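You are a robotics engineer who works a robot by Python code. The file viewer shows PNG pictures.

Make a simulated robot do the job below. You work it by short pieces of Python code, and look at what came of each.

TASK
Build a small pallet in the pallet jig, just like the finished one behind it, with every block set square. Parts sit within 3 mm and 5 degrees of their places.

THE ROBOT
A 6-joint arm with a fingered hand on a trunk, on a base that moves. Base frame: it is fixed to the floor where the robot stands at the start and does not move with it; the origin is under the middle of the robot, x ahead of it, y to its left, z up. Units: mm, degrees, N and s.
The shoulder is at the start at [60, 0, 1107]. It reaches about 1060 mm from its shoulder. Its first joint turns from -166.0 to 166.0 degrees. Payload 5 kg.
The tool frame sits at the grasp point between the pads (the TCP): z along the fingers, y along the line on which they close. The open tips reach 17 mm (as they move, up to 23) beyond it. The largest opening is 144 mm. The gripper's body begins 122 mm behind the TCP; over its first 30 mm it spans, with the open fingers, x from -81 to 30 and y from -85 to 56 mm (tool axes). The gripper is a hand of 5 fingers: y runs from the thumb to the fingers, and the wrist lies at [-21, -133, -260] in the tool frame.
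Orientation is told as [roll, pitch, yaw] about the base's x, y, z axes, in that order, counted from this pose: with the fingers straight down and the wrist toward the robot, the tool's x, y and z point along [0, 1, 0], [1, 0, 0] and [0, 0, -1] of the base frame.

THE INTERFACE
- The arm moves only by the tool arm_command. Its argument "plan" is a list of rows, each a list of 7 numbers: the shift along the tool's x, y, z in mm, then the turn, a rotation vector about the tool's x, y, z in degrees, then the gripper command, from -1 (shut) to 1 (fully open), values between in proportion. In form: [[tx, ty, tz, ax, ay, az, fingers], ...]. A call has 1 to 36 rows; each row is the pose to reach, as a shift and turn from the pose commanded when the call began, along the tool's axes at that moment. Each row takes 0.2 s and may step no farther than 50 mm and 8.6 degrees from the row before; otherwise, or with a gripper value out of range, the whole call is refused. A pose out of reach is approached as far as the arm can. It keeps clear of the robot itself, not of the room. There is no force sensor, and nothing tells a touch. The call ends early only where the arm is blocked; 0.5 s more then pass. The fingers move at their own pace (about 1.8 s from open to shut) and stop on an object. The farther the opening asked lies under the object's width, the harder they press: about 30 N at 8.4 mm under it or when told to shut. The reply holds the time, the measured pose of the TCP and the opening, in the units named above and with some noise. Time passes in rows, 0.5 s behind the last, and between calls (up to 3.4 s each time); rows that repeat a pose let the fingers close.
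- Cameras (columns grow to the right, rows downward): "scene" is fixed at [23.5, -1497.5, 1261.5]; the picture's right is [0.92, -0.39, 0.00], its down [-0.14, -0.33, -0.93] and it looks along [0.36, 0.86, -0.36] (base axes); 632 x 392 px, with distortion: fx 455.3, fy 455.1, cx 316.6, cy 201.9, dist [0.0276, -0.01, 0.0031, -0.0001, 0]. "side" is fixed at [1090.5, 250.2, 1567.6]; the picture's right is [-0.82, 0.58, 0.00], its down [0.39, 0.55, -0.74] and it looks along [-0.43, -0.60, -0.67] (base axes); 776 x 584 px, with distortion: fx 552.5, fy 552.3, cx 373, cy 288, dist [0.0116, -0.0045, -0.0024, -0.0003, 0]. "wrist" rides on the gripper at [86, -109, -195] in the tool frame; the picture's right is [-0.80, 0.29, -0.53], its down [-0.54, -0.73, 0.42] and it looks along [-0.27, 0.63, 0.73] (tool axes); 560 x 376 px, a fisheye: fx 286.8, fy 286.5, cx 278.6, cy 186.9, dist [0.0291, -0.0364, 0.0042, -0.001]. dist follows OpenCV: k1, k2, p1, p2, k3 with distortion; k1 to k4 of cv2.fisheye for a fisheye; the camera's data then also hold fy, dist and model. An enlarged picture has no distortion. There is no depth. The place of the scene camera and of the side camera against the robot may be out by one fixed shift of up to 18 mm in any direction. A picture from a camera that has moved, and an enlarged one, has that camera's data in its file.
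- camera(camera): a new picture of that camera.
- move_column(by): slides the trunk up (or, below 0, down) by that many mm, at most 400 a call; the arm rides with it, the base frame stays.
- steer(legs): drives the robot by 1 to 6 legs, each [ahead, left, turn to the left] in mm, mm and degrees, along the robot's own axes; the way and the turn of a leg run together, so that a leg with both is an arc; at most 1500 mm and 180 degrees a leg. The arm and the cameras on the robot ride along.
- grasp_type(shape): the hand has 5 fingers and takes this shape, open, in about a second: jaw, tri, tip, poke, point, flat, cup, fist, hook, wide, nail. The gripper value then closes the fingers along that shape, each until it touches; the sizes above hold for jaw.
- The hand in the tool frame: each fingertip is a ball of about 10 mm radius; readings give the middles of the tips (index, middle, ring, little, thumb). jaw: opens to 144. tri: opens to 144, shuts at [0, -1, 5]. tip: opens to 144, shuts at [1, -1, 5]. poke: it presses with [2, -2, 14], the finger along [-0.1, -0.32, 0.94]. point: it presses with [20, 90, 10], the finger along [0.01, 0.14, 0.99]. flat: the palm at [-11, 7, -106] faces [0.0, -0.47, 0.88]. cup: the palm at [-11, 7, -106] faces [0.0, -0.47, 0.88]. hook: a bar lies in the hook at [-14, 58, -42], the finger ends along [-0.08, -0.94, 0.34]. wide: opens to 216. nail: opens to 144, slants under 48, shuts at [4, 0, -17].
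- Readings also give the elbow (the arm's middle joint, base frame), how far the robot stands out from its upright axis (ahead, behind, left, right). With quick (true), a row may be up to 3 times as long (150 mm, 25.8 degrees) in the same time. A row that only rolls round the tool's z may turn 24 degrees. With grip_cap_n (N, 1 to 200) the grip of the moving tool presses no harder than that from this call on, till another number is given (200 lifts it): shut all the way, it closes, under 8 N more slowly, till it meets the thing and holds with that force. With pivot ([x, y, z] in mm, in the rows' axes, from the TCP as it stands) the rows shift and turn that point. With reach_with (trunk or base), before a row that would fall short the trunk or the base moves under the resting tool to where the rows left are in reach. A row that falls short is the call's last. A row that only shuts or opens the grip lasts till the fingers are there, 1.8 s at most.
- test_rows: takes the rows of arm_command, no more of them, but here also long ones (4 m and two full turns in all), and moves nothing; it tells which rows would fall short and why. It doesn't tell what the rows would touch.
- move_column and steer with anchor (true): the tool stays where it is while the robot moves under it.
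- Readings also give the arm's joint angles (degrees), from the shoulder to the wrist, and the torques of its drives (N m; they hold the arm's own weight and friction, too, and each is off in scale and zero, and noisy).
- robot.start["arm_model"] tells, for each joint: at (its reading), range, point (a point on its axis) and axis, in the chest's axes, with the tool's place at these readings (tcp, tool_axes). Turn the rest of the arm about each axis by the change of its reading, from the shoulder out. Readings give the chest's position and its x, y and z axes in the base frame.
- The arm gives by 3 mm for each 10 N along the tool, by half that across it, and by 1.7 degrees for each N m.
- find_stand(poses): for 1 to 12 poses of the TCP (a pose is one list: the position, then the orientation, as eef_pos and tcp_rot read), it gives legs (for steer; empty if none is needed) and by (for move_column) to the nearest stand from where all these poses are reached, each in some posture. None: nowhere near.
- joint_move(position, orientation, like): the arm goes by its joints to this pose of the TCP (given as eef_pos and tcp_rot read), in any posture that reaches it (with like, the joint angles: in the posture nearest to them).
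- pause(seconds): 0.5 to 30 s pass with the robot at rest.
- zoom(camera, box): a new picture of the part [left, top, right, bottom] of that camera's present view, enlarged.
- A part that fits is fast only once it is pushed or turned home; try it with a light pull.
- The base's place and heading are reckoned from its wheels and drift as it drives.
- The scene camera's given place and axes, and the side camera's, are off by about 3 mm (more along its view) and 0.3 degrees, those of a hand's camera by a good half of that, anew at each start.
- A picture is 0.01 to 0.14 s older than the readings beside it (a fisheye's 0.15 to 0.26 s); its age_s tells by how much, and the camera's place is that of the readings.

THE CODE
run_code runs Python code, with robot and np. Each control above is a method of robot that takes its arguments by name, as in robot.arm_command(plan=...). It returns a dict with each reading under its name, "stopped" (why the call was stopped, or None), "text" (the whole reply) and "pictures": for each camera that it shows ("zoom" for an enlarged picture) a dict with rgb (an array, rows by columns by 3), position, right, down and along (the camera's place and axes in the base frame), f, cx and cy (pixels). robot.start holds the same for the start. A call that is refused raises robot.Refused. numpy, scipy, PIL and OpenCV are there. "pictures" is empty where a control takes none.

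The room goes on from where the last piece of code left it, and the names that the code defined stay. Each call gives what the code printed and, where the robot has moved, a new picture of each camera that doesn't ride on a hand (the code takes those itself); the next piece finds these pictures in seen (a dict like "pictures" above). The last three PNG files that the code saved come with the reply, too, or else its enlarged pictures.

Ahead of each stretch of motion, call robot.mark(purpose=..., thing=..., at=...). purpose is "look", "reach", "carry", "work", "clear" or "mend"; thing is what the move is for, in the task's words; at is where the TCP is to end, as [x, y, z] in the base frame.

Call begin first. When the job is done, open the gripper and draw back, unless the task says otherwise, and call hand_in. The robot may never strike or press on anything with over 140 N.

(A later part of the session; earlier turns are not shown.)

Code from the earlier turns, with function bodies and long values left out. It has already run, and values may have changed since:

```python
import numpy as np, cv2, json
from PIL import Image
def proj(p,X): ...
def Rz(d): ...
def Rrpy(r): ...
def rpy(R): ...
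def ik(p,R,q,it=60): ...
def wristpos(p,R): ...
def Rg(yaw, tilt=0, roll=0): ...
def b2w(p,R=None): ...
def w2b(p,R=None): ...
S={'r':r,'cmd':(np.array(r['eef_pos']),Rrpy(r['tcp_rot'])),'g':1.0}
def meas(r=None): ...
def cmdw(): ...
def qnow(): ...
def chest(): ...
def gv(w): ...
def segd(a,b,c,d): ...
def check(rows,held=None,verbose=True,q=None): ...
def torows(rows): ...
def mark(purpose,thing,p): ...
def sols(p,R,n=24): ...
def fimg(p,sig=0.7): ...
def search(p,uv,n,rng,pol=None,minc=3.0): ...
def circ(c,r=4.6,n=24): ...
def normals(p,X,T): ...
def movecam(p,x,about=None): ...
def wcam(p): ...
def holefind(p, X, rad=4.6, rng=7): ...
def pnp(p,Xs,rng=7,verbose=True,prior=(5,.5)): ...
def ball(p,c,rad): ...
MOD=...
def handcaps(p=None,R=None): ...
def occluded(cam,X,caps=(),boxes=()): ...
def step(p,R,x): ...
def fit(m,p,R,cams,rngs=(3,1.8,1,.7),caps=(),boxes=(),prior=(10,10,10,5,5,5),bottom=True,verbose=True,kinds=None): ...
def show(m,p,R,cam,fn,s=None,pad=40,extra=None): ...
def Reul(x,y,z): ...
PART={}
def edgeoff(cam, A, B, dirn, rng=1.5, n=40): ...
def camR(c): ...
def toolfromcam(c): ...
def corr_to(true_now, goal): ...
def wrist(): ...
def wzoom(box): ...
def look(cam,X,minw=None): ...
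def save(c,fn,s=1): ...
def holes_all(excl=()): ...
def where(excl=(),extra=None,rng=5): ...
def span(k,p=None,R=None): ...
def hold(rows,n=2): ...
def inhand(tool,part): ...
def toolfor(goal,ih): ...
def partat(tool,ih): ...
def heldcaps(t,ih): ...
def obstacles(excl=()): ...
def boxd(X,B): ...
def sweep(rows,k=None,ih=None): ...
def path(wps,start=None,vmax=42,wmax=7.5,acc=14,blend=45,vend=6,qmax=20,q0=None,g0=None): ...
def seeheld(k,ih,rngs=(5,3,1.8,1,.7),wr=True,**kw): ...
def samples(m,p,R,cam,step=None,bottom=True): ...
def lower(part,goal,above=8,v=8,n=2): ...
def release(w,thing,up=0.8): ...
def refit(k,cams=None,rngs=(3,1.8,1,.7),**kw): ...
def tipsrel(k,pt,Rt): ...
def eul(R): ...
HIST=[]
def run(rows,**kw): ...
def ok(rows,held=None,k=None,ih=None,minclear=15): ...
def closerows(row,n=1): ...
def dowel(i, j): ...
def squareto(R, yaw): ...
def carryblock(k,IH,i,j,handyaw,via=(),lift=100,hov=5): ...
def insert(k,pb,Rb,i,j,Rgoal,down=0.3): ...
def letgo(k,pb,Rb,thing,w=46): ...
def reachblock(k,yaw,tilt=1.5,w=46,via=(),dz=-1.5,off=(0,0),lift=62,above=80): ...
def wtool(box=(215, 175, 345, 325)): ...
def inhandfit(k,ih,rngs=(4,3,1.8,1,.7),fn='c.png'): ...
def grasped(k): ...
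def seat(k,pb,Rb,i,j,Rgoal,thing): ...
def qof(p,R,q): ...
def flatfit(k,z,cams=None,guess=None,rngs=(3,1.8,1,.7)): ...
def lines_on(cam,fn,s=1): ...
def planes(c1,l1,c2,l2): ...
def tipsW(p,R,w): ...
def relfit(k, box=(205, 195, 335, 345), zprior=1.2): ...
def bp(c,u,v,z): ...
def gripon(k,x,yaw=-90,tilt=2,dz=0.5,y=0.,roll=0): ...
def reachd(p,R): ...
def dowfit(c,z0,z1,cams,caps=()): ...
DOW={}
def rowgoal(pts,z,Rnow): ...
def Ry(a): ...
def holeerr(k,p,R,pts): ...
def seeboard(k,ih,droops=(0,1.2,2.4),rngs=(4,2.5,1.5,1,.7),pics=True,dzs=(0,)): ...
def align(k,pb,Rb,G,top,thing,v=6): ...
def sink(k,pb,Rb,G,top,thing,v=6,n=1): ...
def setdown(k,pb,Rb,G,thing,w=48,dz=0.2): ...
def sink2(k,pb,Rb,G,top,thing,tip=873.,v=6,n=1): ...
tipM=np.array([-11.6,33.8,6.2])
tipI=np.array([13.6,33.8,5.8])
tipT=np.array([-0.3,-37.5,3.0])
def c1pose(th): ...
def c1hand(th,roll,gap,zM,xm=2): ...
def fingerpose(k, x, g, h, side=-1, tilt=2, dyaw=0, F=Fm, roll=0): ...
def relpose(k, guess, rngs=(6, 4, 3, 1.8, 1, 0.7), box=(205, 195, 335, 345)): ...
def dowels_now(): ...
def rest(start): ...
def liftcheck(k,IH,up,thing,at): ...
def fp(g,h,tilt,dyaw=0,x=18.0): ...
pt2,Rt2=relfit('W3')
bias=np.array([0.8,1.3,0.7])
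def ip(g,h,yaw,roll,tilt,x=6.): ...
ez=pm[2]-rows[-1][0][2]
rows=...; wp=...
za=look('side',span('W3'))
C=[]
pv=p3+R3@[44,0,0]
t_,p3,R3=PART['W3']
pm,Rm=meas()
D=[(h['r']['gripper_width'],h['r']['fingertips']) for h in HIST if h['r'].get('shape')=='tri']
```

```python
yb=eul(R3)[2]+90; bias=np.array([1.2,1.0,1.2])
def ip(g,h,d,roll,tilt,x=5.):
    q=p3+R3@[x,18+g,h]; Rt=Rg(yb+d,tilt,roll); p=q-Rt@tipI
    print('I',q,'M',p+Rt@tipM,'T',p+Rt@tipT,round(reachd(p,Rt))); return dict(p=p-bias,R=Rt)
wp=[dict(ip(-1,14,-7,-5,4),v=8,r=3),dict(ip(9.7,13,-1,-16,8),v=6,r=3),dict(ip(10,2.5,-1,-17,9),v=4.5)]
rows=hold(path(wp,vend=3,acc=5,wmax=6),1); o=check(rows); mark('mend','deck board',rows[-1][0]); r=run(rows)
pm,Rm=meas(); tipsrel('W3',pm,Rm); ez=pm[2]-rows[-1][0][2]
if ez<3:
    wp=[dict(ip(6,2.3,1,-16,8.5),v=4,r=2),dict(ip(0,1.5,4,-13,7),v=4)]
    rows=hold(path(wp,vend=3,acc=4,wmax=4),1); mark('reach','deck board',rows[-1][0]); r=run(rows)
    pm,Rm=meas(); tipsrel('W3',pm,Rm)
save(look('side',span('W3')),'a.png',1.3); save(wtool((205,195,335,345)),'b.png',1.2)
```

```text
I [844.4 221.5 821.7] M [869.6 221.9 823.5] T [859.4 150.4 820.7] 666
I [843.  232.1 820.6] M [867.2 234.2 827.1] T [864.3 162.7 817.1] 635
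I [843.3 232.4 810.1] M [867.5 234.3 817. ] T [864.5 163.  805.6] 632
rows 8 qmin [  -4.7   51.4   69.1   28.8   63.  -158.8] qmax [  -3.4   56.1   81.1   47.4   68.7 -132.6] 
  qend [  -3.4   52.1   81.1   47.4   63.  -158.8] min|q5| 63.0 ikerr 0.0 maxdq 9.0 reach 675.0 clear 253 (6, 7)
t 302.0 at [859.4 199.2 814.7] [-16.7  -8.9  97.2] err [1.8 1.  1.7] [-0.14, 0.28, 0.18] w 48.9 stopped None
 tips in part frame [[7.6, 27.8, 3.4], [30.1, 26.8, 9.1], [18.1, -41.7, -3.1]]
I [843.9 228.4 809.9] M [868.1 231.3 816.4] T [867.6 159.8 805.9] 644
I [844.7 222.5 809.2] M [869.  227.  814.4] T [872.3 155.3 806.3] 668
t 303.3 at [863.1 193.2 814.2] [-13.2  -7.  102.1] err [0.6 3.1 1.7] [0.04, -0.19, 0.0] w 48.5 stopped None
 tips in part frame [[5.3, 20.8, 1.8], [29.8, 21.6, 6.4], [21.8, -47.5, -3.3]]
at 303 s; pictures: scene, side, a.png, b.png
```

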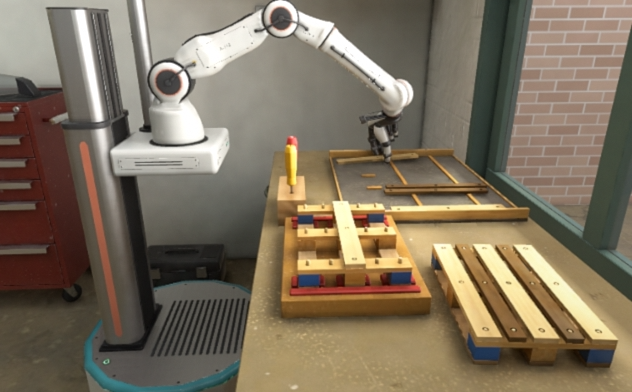

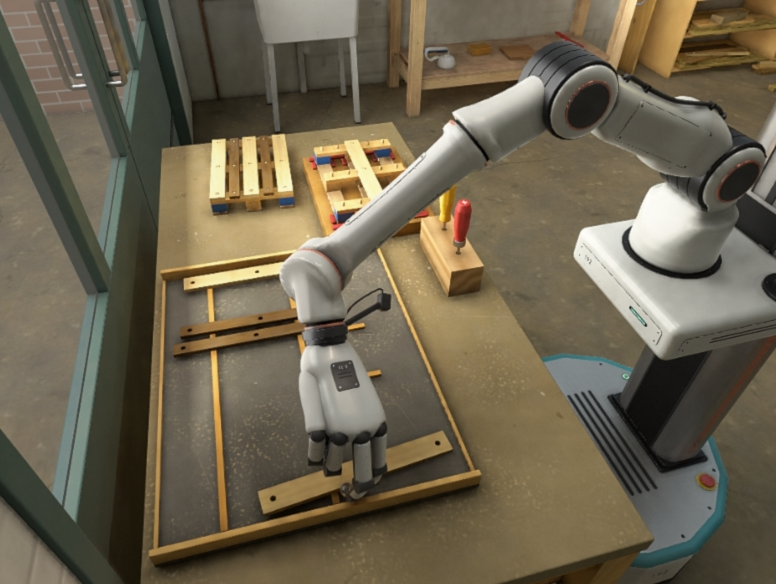

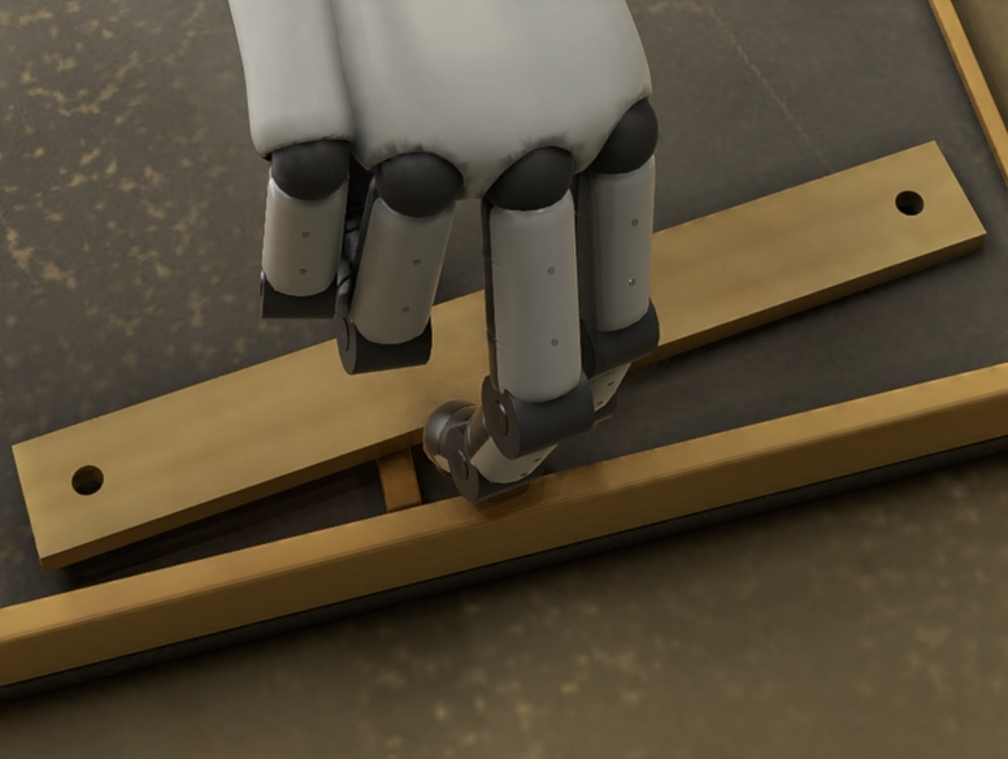

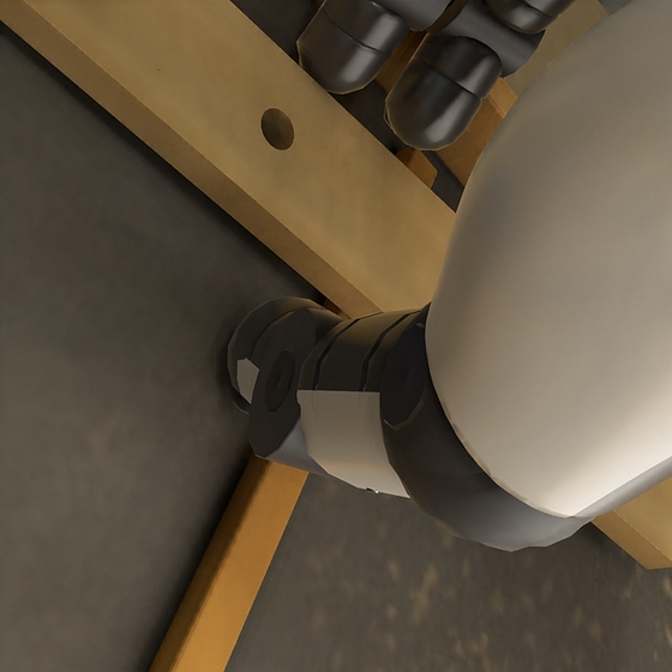

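```python
za=look('side',span('W3')); C=[]; pv=p3+R3@[-150,0,0]
for th in (-1,-2,-3,-4):
    a=fit(MOD['W'],pv+Rz(th)@(p3-pv),Rz(th)@R3,[za],caps=handcaps(),rngs=(4,3,1.8,1,.7),prior=(8,8,.15,.5,.3,4),verbose=False); q=S['fq']; C.append((q['inl']*sum(q['n']),a,q))
C.sort(key=lambda c:-c[0]); print([int(c[0]) for c in C]); PART['W3']=('W',*C[0][1]); t_,p3,R3=PART['W3']; print(p3,eul(R3)); pm,Rm=meas(); tipsrel('W3',pm,Rm)
print('edge at middle finger',p3+R3@[29,18,0])
yb=eul(R3)[2]+90; bias=np.array([0.8,2.6,1.3])
wp=[dict(ip(5,0.5,1.5,-9,5,x=5),v=4.5,r=2),dict(ip(-1,-3.7,-1.5,-2,1.5,x=4),v=4)]
```

```text
[209, 209, 209, 119]
[842.8 196.6 807.6] [-0.3 -2.   6.9]
 tips in part frame [[5.2, 28.3, 1.8], [29.8, 29.6, 6.4], [23.2, -39.6, -3.2]]
edge at middle finger [869.5 217.9 808.5]
I [845.  220.  808.2] M [869.8 223.3 811.7] T [868.6 151.2 806.9] 672
I [844.9 213.9 804. ] M [870.  216.3 804.5] T [865.3 144.2 805.4] 694
at 303 s; pictures: 578_zoom.png
```

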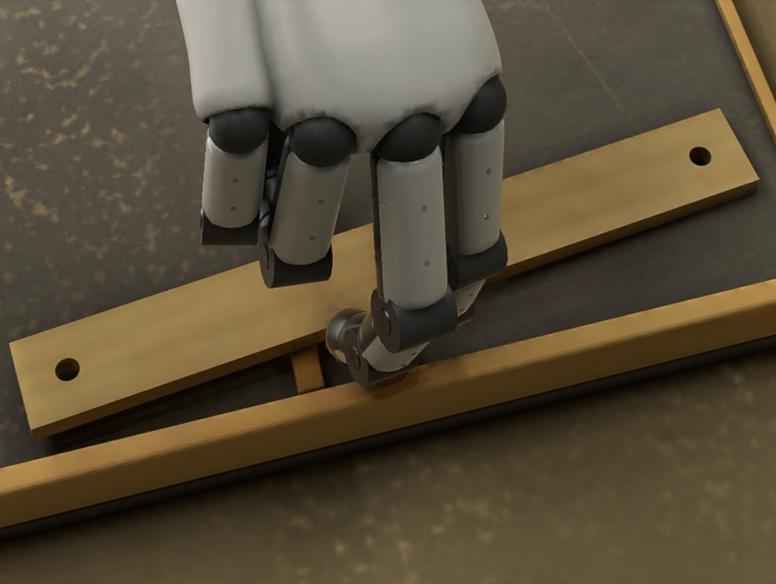

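```python
wp=[dict(ip(5,0.5,1.5,-9,5,x=5.5),v=4.5,r=2),dict(ip(0,-3.7,-1.5,-2,1.5,x=5.5),v=4)]
rows=hold(path(wp,vend=3,acc=4,wmax=4),2); mark('reach','deck board',rows[-1][0]); r=run(rows)
a,d=relpose('W3',(p3+[0,-10,0],Rz(-2)@R3),rngs=(4,3,1.8,1,.7)); pm,Rm=meas(); print((pm+np.array(S['r']['fingertips'])@Rm.T)[[0,1,4]], partat((pm,Rm),a)[0], eul(partat((pm,Rm),a)[1]))
```

```text
I [845.5 220.1 808.2] M [870.3 223.4 811.7] T [869.1 151.3 806.9] 673
I [846.3 215.1 804. ] M [871.4 217.4 804.5] T [866.7 145.3 805.4] 695
t 305.0 at [863.4 180.6 810.8] [-2.2 -1.2 95.4] err [1.4 0.7 2.7] [-0.28, -0.23, 0.01] w 46.4 stopped None
  fit [18.76, 6.61, 2.24] rot [178.57, -0.2, -178.99] n [70] inl 1.00 med 0.02 sd [0.68, 1.11, 1.94, 0.88, 0.59, 0.46]
 tips in part frame [[4.9, 28.4, -3.0], [30.2, 28.2, -3.3], [20.6, -41.7, -3.5]]
[[847.1 214.2 805. ]
 [872.3 215.9 805.6]
 [868.1 145.5 805.3]] [844.2 185.5 808. ] [-0.2 -2.   4.4]
at 305 s; pictures: scene, side, c.png
```

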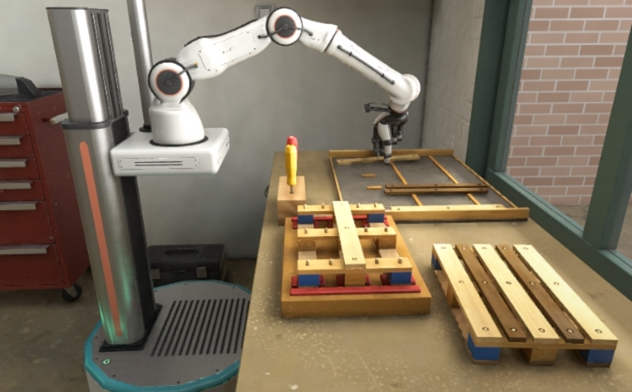

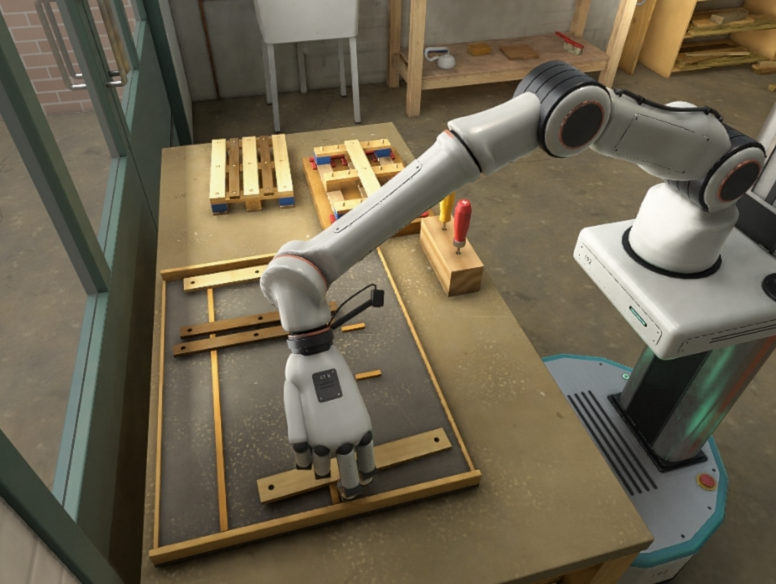

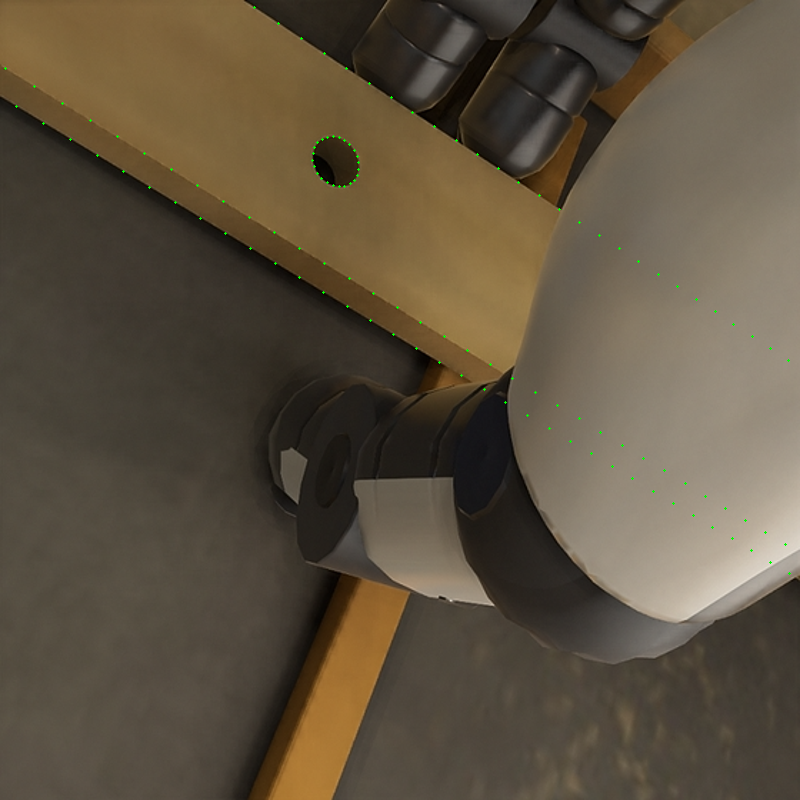

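```python
pc,Rc=cmdw(); p1=pc+[0,0.5,-0.2]
mark('reach','deck board',p1); r=run([(p1,Rc,-1.)],grip_cap_n=15)
IH=(np.array([18.8,-1.8,1.5]),Rg(90,1.5).T)
ih=inhandfit('W3',IH,rngs=(5,3,1.8,1,.7)); T=np.array(S['r']['fingertips']); print(((T-ih[0])@ih[1])[[0,1,4]].round(1).tolist())
pts=[DOW[2,j] for j in (2,1,0)]; G=rowgoal(pts,872.8,Rz(-90)); print(G[0],eul(G[1]))
tg=toolfor((G[0]+[0,0,18]-[0.5,1.5,-0.8],G[1]@Ry(0.7)),IH); print(tg[0],rpy(tg[1]))
pc,Rc=cmdw(); up=path([dict(p=pc+[0,-2,17],v=8)],vend=6,acc=5)
def rest(start): return hold(path([dict(p=pc+[0,-8,100],v=28,r=55),dict(p=[820,-380,935],R=Rg(18,1.5),r=110),dict(p=tg[0]+[4,4,38],R=tg[1],r=30),dict(p=tg[0],v=14)],vmax=46,start=start),2)
o=ok(up+rest(up[-1][:2]),heldcaps('W',IH),'W3',IH)
```

```text
t 306.3 at [864.6 180.  809.8] [-2.  -1.1 95.4] err [ 2.6 -0.4  1.9] [-0.4, -0.04, 0.02] w 29.0 stopped None
 in hand  fit [19.31, -2.06, 2.44] rot [178.91, -0.36, -177.46] n [58] inl 1.00 med 0.01 sd [1.17, 1.84, 3.47, 1.91, 3.42, 2.07]
[[6.5, 25.3, -3.0], [30.7, 25.2, -2.7], [20.8, -27.2, -3.4]]
[ 731.2 -550.5  872.8] [  0.    0.  -90.1]
[ 732.4 -570.8  892.9] [ 0.7 -1.5 -0.1]
rows 29 qmin [  -4.7   37.9   60.3   19.1   58.8 -134.4] qmax [ 55.8  59.3  84.   30.   80.8 -93. ] 
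  qend [ 55.8  54.2  60.4  26.8  58.8 -94.6] min|q5| 58.8 ikerr 0.0 maxdq 5.0 reach 701.0 clear 159 (15, 8)
sweep 6|floor|4.3|floor 11|floor|10.1|floor 17|floor|15.5|floor 30|floor|29.1|floor 54|wallL|54.0|floor 79|wallL|79.0|floor 98|floor|97.0|floor 103|floor|102.7|floor 106|floor|105.3|floor 108|floor|107.9|floor 105|D2|101.2|D2 96|D2|100.8|D2 98|D2|102.2|D2 100|D1|104.3|D1 103|D1|97.9|wallR 106|W1|99.2|wallR 97|wallR|100.9|wallR 82|C1|89.3|C1 63|C1|72.4|C1 57|BB3d|62.2|C1 64|C1|52.6|BB3d 55|BB3d|49.5|BB3d 44|BB3d|47.1|BB3d 40|BB3d|40.7|BB3d 32|C3d|30.2|BB3d 22|C3d|17.4|BB3d 14|C3|8.0|BB3d 14|C3|8.0|BB3d 14|C3|8.0|BB3d
at 306 s; pictures: scene, side, c.png
```

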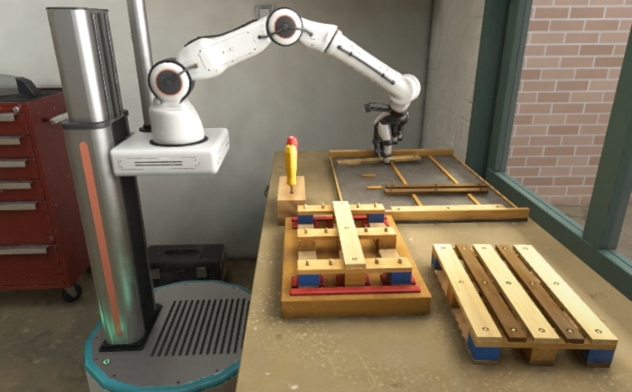

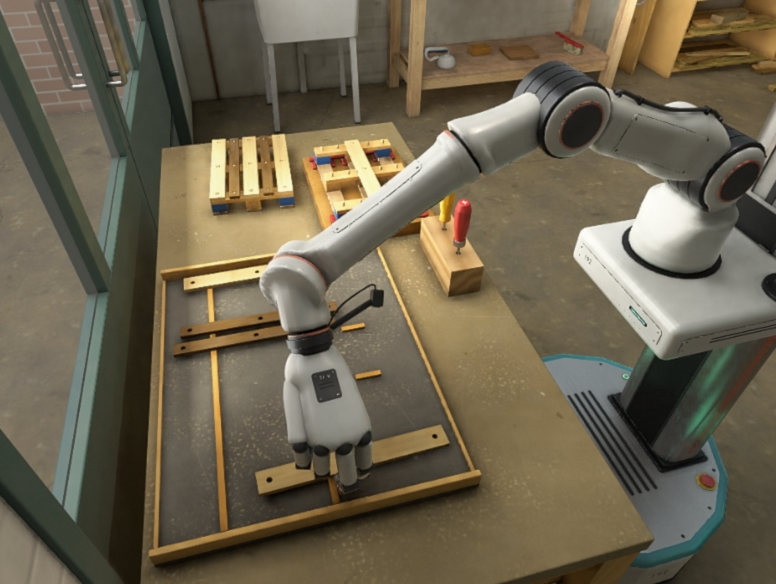

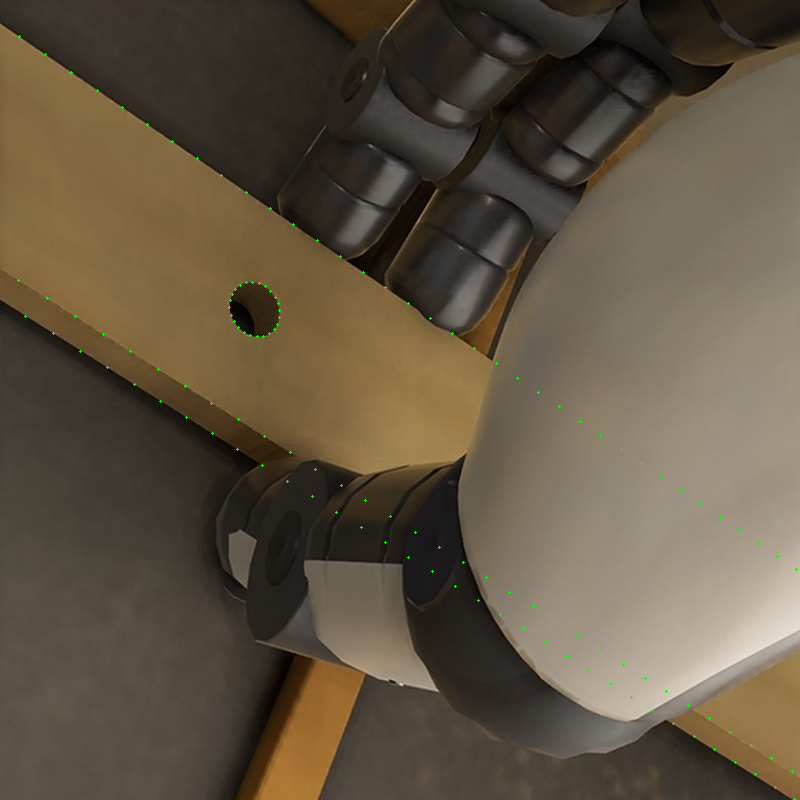

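```python
ih,good=liftcheck('W3',IH,up,'deck board',tg[0])
if good:
    dy=eul(IH[1].T@ih[1])[2]; IH=(IH[0],IH[1]@Rz(dy*.6))
    tg=toolfor((G[0]+[0,0,18]-[0.5,1.5,-0.8],G[1]@Ry(0.7)),IH)
    rows=rest(None); r=run(rows)
    pb,Rb=seeboard('W3',IH,droops=(0,1,2),dzs=(0,-1.5)); e=holeerr('W3',pb,Rb,pts)
```

```text
t 307.3 at [864.8 179.9 825.4] [-2.1 -1.4 95.4] err [2.8 1.5 0.5] [-0.09, -0.11, 0.01] w 27.6 stopped None
 in hand [19.4 -2.   2.6] [ 0.1 -0.7 -0.3] [66] 1.0 tips [[5.9, 25.5, -3.1], [32.1, 25.2, -2.2], [20.2, -27.0, -2.7]]
t 313.4 at [ 734.8 -570.6  892.9] [ 0.7 -1.   0.3] err [ 2.3  0.2 -0. ] [-0.0, 0.5, 0.2] w 26.9 stopped None
 expect [ 732.9 -551.8  891.6] [ -0.5   0.7 -89.9] 
 fit [733.37, -549.57, 889.46] [-0.16, -1.39, -91.46] n [230, 172] inl 0.99 med 0.07 sd [0.06, 0.19, 0.08, 0.05, 0.47, 0.04] scores [398, 398, 398, 398, 397, 218]
 hole bottoms - dowel tips [[5.4, 0.6, 4.2], [2.2, 0.6, 7.4], [-1.1, 0.8, 10.6]]
at 313 s; pictures: scene, side, c.png, a.png, b.png
```

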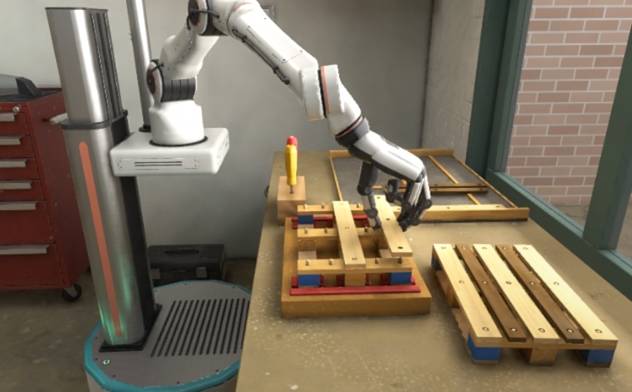

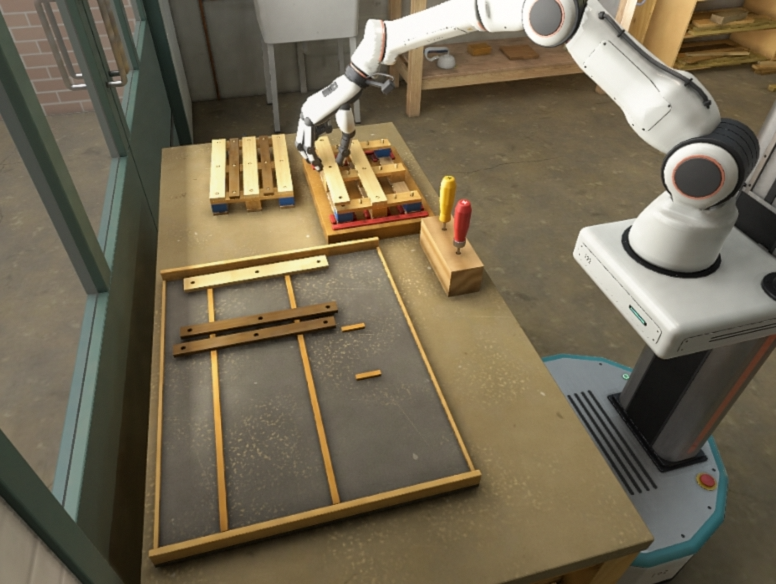

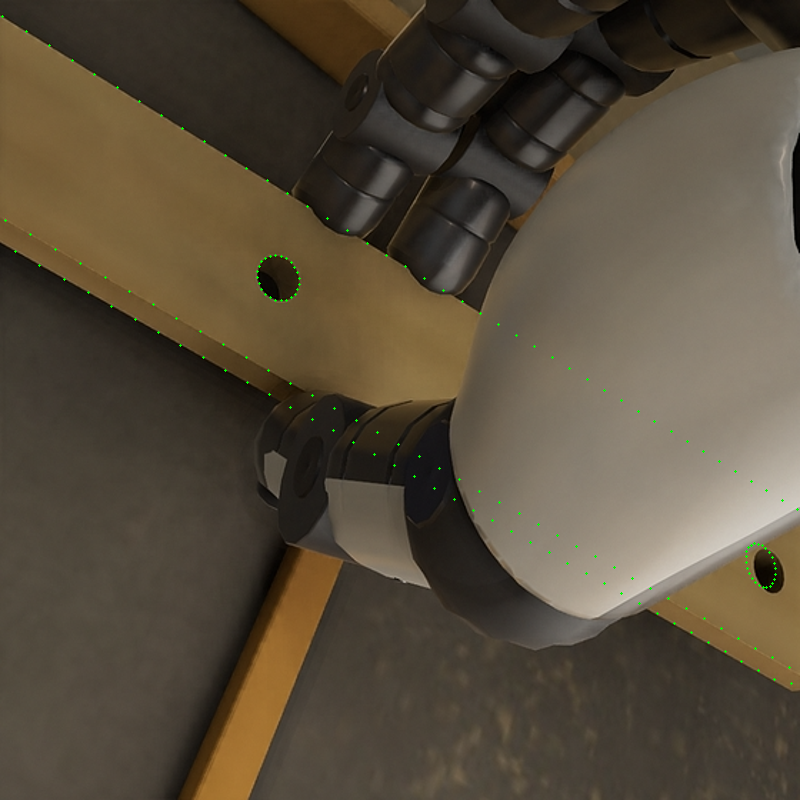

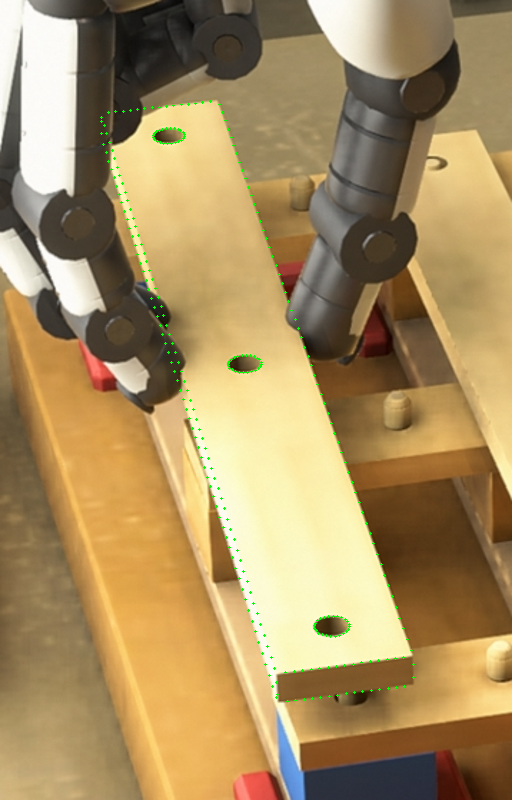

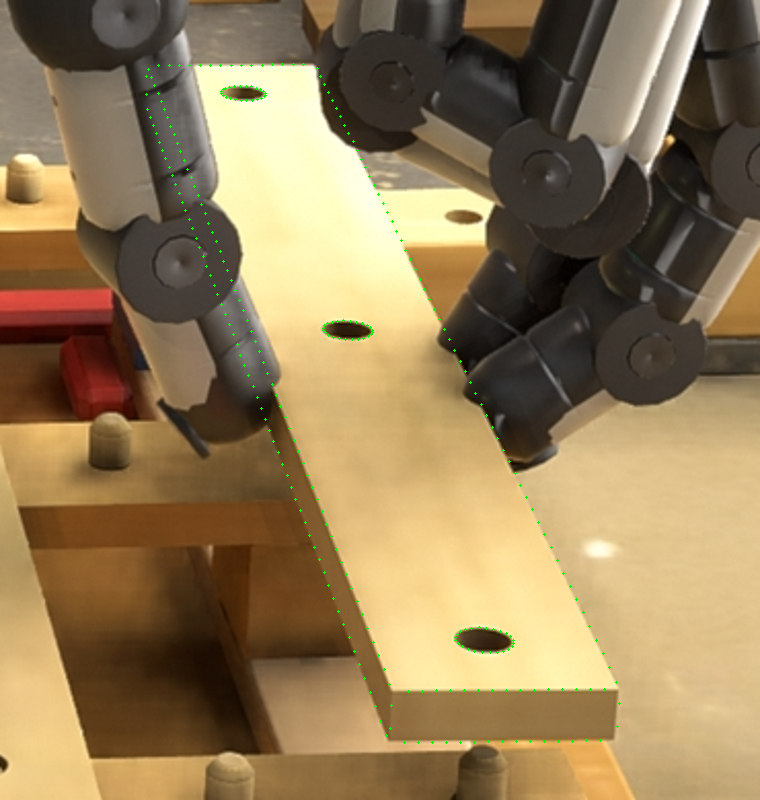

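```python
pb,Rb=seeboard('W3',inhand(meas(),(pb,Rb)),droops=(0,1),pics=False); e=holeerr('W3',pb,Rb,pts)
assert S['fq']['inl']>.9
ih=align('W3',pb,Rb,G,886.0,'deck board')
pb,Rb=seeboard('W3',ih,droops=(0,.6)); e=holeerr('W3',pb,Rb,pts)
if np.abs(e[:,:2]).max()<2.8 and S['fq']['inl']>.9 and e[:,2].min()>-.5:
    ih=sink2('W3',pb,Rb,G,875.6,'deck board')
    pb,Rb=seeboard('W3',ih,droops=(0,-1.5,1.5),dzs=(0,3)); e=holeerr('W3',pb,Rb,pts)
```

```text
expect [ 733.4 -549.6  889.5] [ -0.2  -1.4 -91.5] 
 fit [733.37, -549.56, 889.46] [-0.13, -1.38, -91.46] n [230, 172] inl 1.00 med 0.07 sd [0.07, 0.19, 0.08, 0.05, 0.47, 0.04] scores [400, 400]
 hole bottoms - dowel tips [[5.4, 0.6, 4.3], [2.2, 0.7, 7.4], [-1.1, 0.8, 10.6]]
t 314.3 at [ 732.3 -570.8  889.1] [ 2.2 -1.5  1.6] err [1.5 1.  0.2] [0.11, 0.17, 0.13] w 27.0 stopped None
 expect [ 730.5 -549.8  886.2] [  0.3   0.1 -90.1] 
 fit [731.17, -551.21, 887.13] [0.31, 0.15, -90.09] n [216, 173] inl 0.99 med 0.09 sd [0.07, 0.2, 0.08, 0.05, 0.5, 0.04] scores [384, 384]
 hole bottoms - dowel tips [[0.1, -0.7, 5.4], [0.1, -0.8, 5.0], [-0.0, -0.7, 4.7]]
t 315.8 at [ 731.  -570.   879.7] [ 2.2 -1.4  1.5] err [0.2 1.  2.2] [0.26, -0.04, -0.01] w 24.7 stopped None
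 expect [ 729.9 -550.4  877.7] [  0.2   0.1 -90.2] 
 fit [732.01, -549.9, 877.42] [-0.63, 0.04, -90.02] n [208, 164] inl 1.00 med 0.08 sd [0.07, 0.22, 0.09, 0.06, 0.48, 0.04] scores [371, 371, 371, 371, 371, 371]
 hole bottoms - dowel tips [[0.7, 0.6, -4.5], [0.7, 0.5, -4.7], [0.8, 0.6, -4.7]]
at 316 s; pictures: scene, side, a.png, b.png
```

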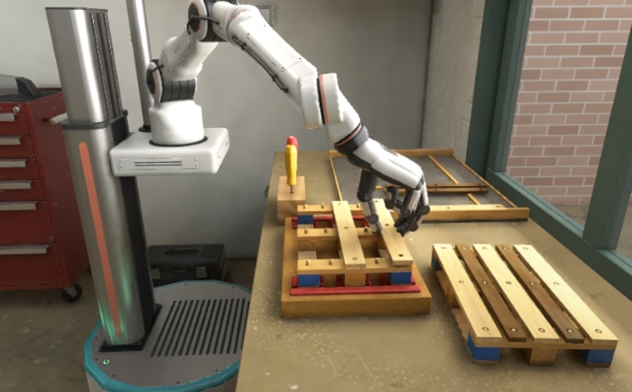

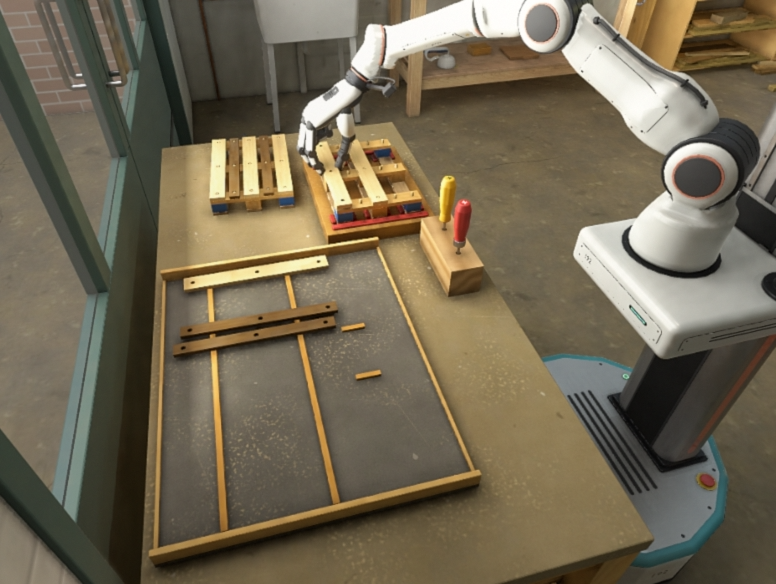

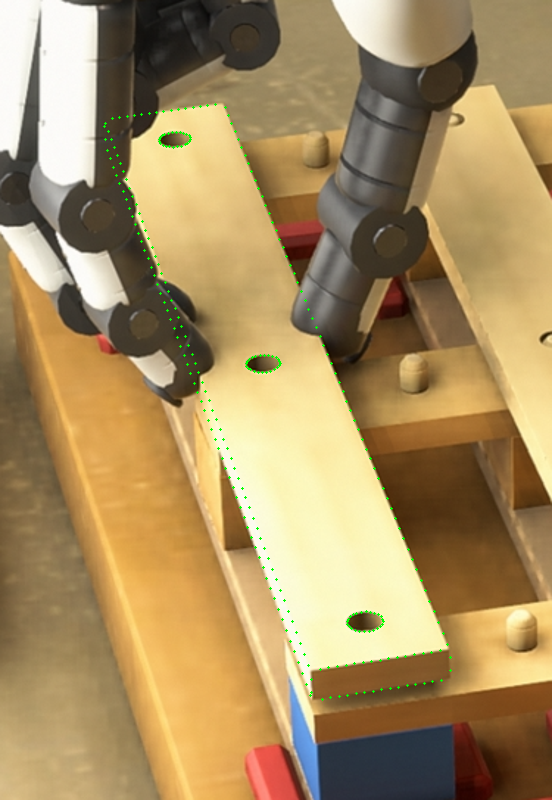

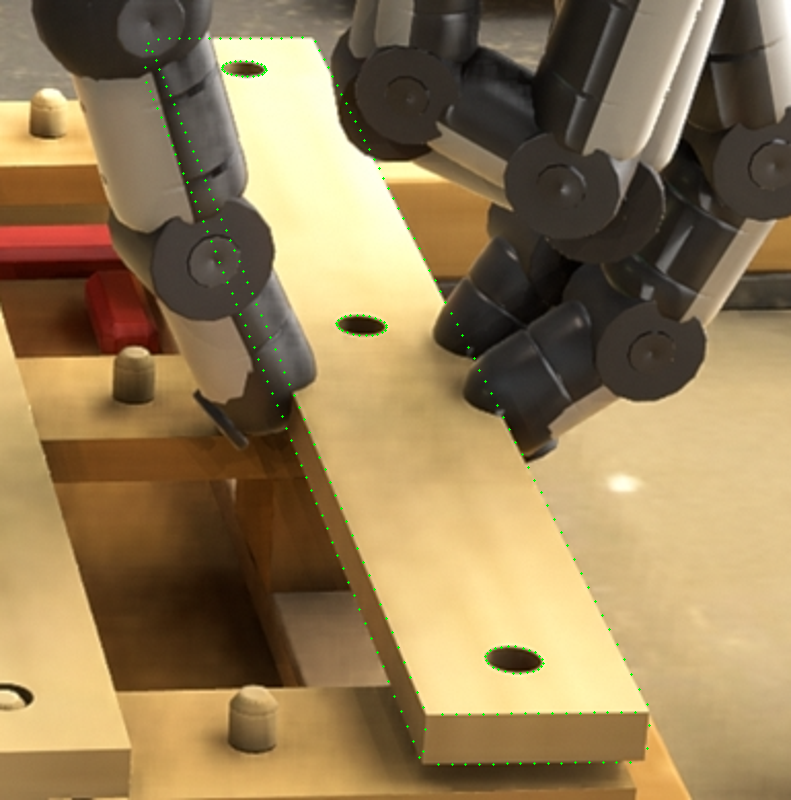

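```python
pc,Rc=cmdw(); p1=pc+[0,0,1.2]; mark('clear','deck board',p1); run([(p1,Rc,gv(45))]); PART['W3']=('W',G[0].copy(),G[1])
c=refit('W3'); show(MOD['W'],*PART['W3'][1:],c[0],'a.png',pad=70); show(MOD['W'],*PART['W3'][1:],c[1],'b.png',pad=70)
```

```text
t 316.7 at [ 731.2 -570.1  879.5] [ 2.  -1.2  1.5] err [0.4 1.  0.8] [0.06, 0.15, -0.01] w 36.0 stopped None
W3  fit [731.49, -550.09, 872.84] rot [0.11, 0.0, -89.95] n [228, 176] inl 0.99 med 0.06 sd [0.07, 0.16, 0.07, 0.04, 0.45, 0.04]
at 317 s; pictures: scene, side, a.png, b.png
```

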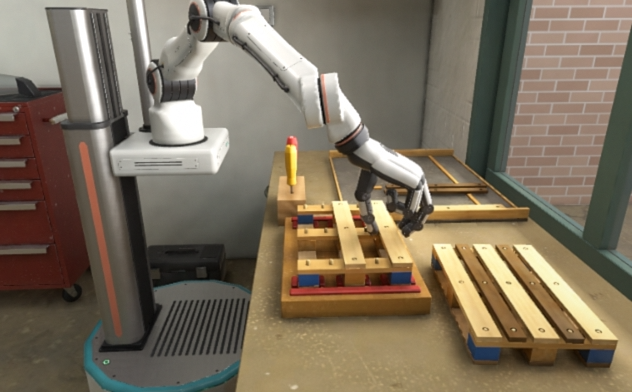

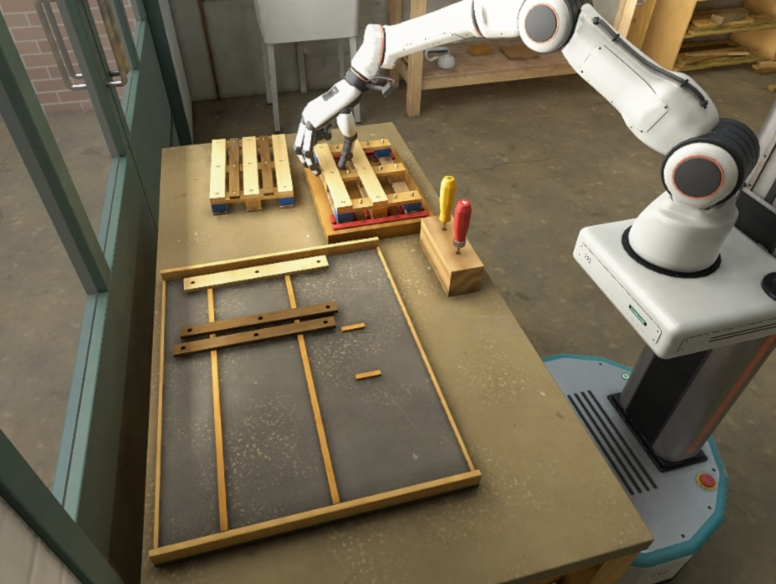

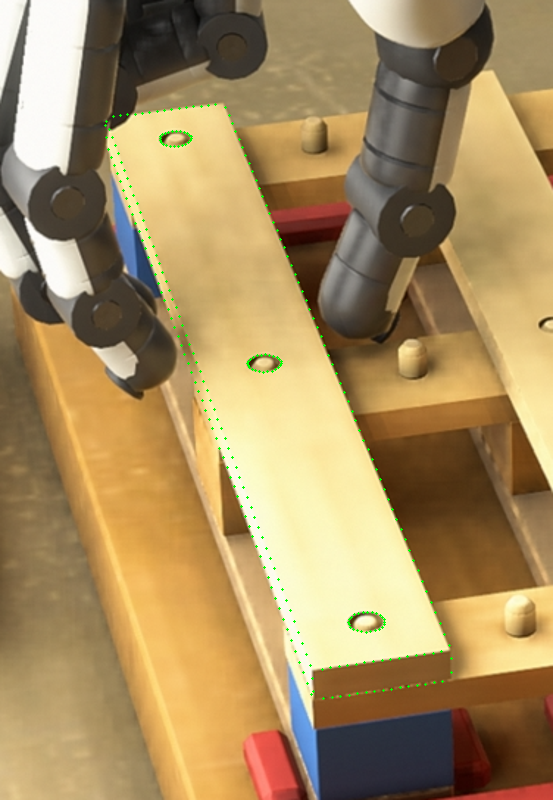

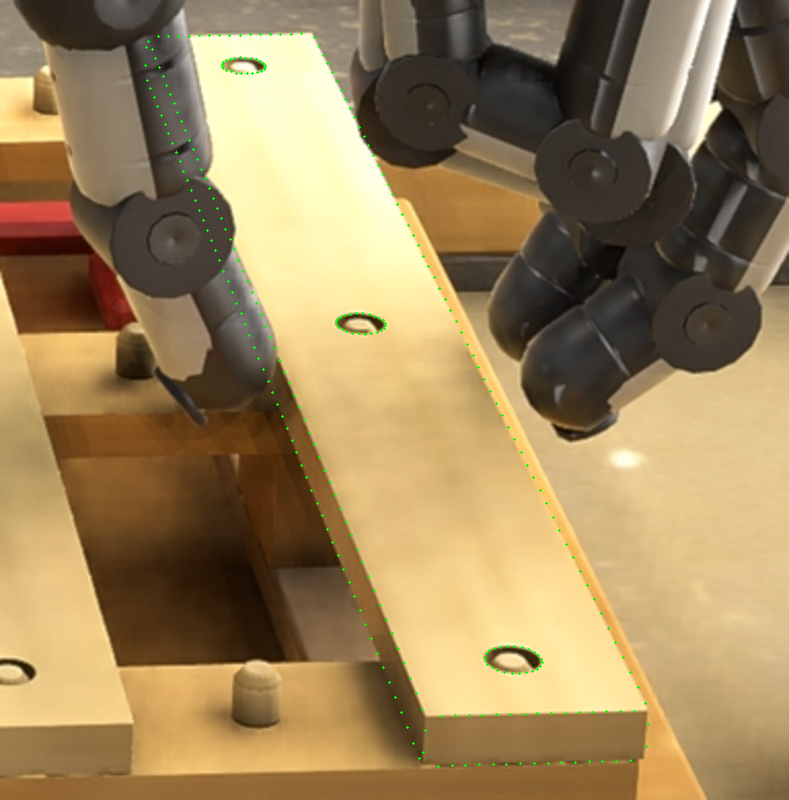

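```python
s0=robot.start['pictures']
for cam,fn in (('scene','a.png'),('side','b.png')):
    c=s0[cam]; uv=proj(c,np.array([[-93.5,-440.3,1077.9]]))[0]; print(cam,uv)
    l,t=int(max(0,uv[0]-70)),int(max(0,uv[1]-100)); 
    if l<c['rgb'].shape[1]-10: Image.fromarray(c['rgb']).crop((l,t,l+140,t+130)).resize((980,910),Image.BICUBIC).save(fn)
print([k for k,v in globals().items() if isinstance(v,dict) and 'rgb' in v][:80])
import os; print(sorted(os.listdir('.'))[:80])
print(S['r']['fingertips'])
```

```text
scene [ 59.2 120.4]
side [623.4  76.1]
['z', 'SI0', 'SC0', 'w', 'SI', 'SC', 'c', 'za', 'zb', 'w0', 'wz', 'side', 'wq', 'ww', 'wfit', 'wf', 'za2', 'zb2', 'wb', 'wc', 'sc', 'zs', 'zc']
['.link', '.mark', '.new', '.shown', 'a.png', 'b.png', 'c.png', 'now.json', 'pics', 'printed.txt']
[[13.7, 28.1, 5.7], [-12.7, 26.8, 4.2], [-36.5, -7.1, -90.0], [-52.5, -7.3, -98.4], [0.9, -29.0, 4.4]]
at 317 s; pictures: a.png, b.png
```

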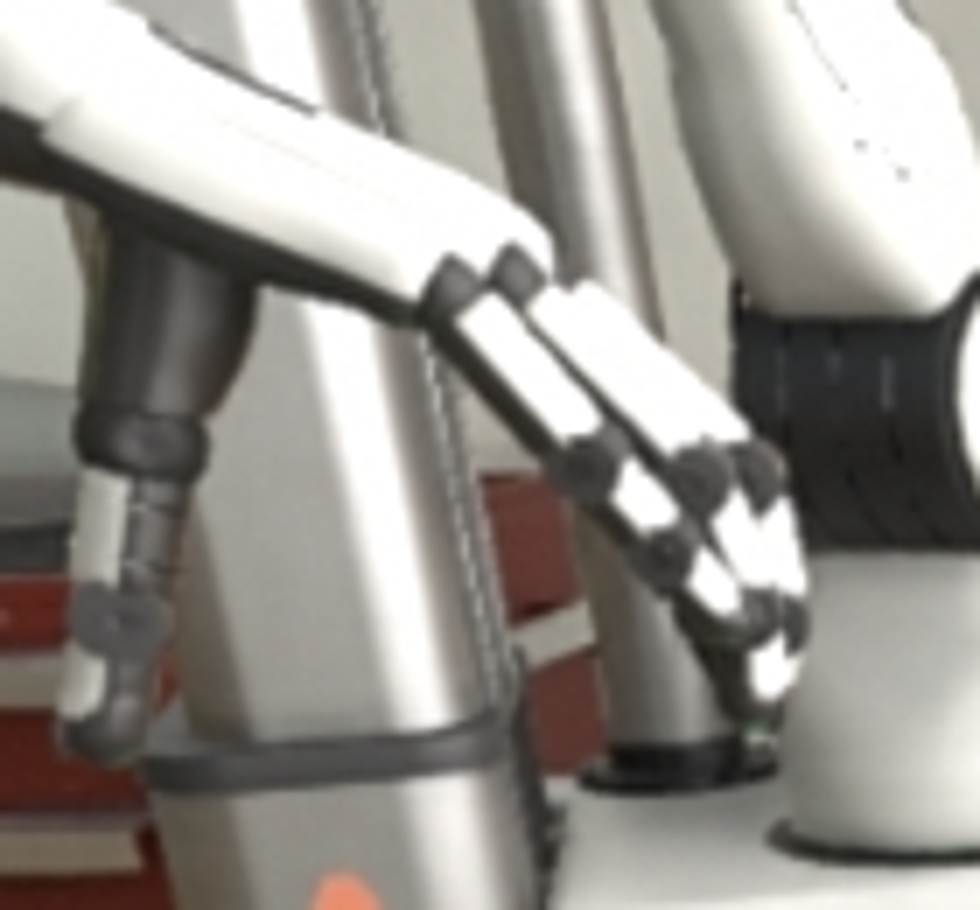

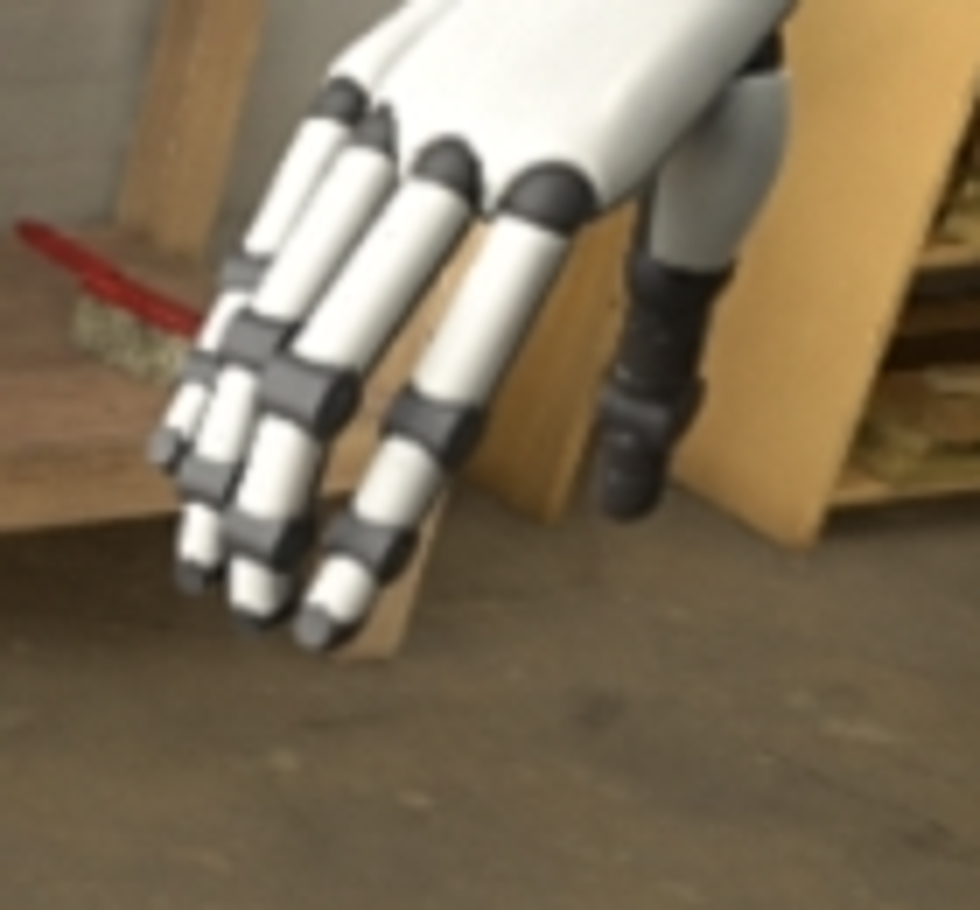

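```python
flatfit('W1',809.1,cams=[look('side',span('W1'))]); t_,pw,Rw=PART['W1']
tipTo=np.array([0.6,-82.5,3.8]); Rth=Rg(-90,7)
hovT=pw+[0,-1.5,10+6]; BT3=np.array([0.5,1.8,0.8]); tgt=hovT-Rth@tipTo-BT3; print(tgt,reachd(tgt,Rth))
pc,Rc=cmdw()
rows=hold(path([dict(p=pc+[0,0,55],v=26,r=28),dict(p=[890,-470,930],R=Rg(-25,4),w=100,r=70),dict(p=tgt+[-2,-4,60],R=Rth,w=142,r=40),dict(p=tgt,v=16)],vmax=46,vend=4),2)
o=ok(rows); print(o[:,3:6].round(0).T)
```

```text
W1  fit [945.11, -300.25, 809.1] rot [-0.0, 0.0, 0.64] n [283] inl 1.00 med 0.07 sd [0.1, 0.12, 0.06, 0.04, 0.03, 0.07]
[ 944.  -385.   838.1] 752.9447571943431
rows 22 qmin [ 15.6  46.7  33.6 -69.2  25.6 -95.8] qmax [56.1 74.  69.8 25.8 80.  69.5] 
  qend [ 15.6  74.   33.6 -69.2  78.9  69.5] min|q5| 25.6 ikerr 0.0 maxdq 19.5 reach 754.0 clear 136 (19, 0)
sweep 7|W3 25|W3 44|W3 44|W3 45|W3 59|W3 74|W3 84|W3 92|W3 94|pallet 94|pallet 83|wallR 74|wallR 66|wallR 58|wallR 47|wallR 34|wallR 22|wallR 12|W1 5|W1 5|W1 5|W1
[[ 26.  24.  24.  26.  26.  22.  14.   2. -12. -27. -41. -51. -57. -61. -64. -67. -69. -69. -69. -69. -69. -69.]
 [ 62.  64.  62.  54.  45.  37.  31.  27.  26.  27.  31.  38.  45.  54.  63.  73.  78.  80.  79.  79.  79.  79.]
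 [-96. -95. -91. -82. -70. -56. -39. -19.   0.  20.  38.  50.  58.  63.  66.  67.  67.  68.  69.  70.  70.  70.]]
at 317 s; pictures: scene, side, 605_zoom.png
```

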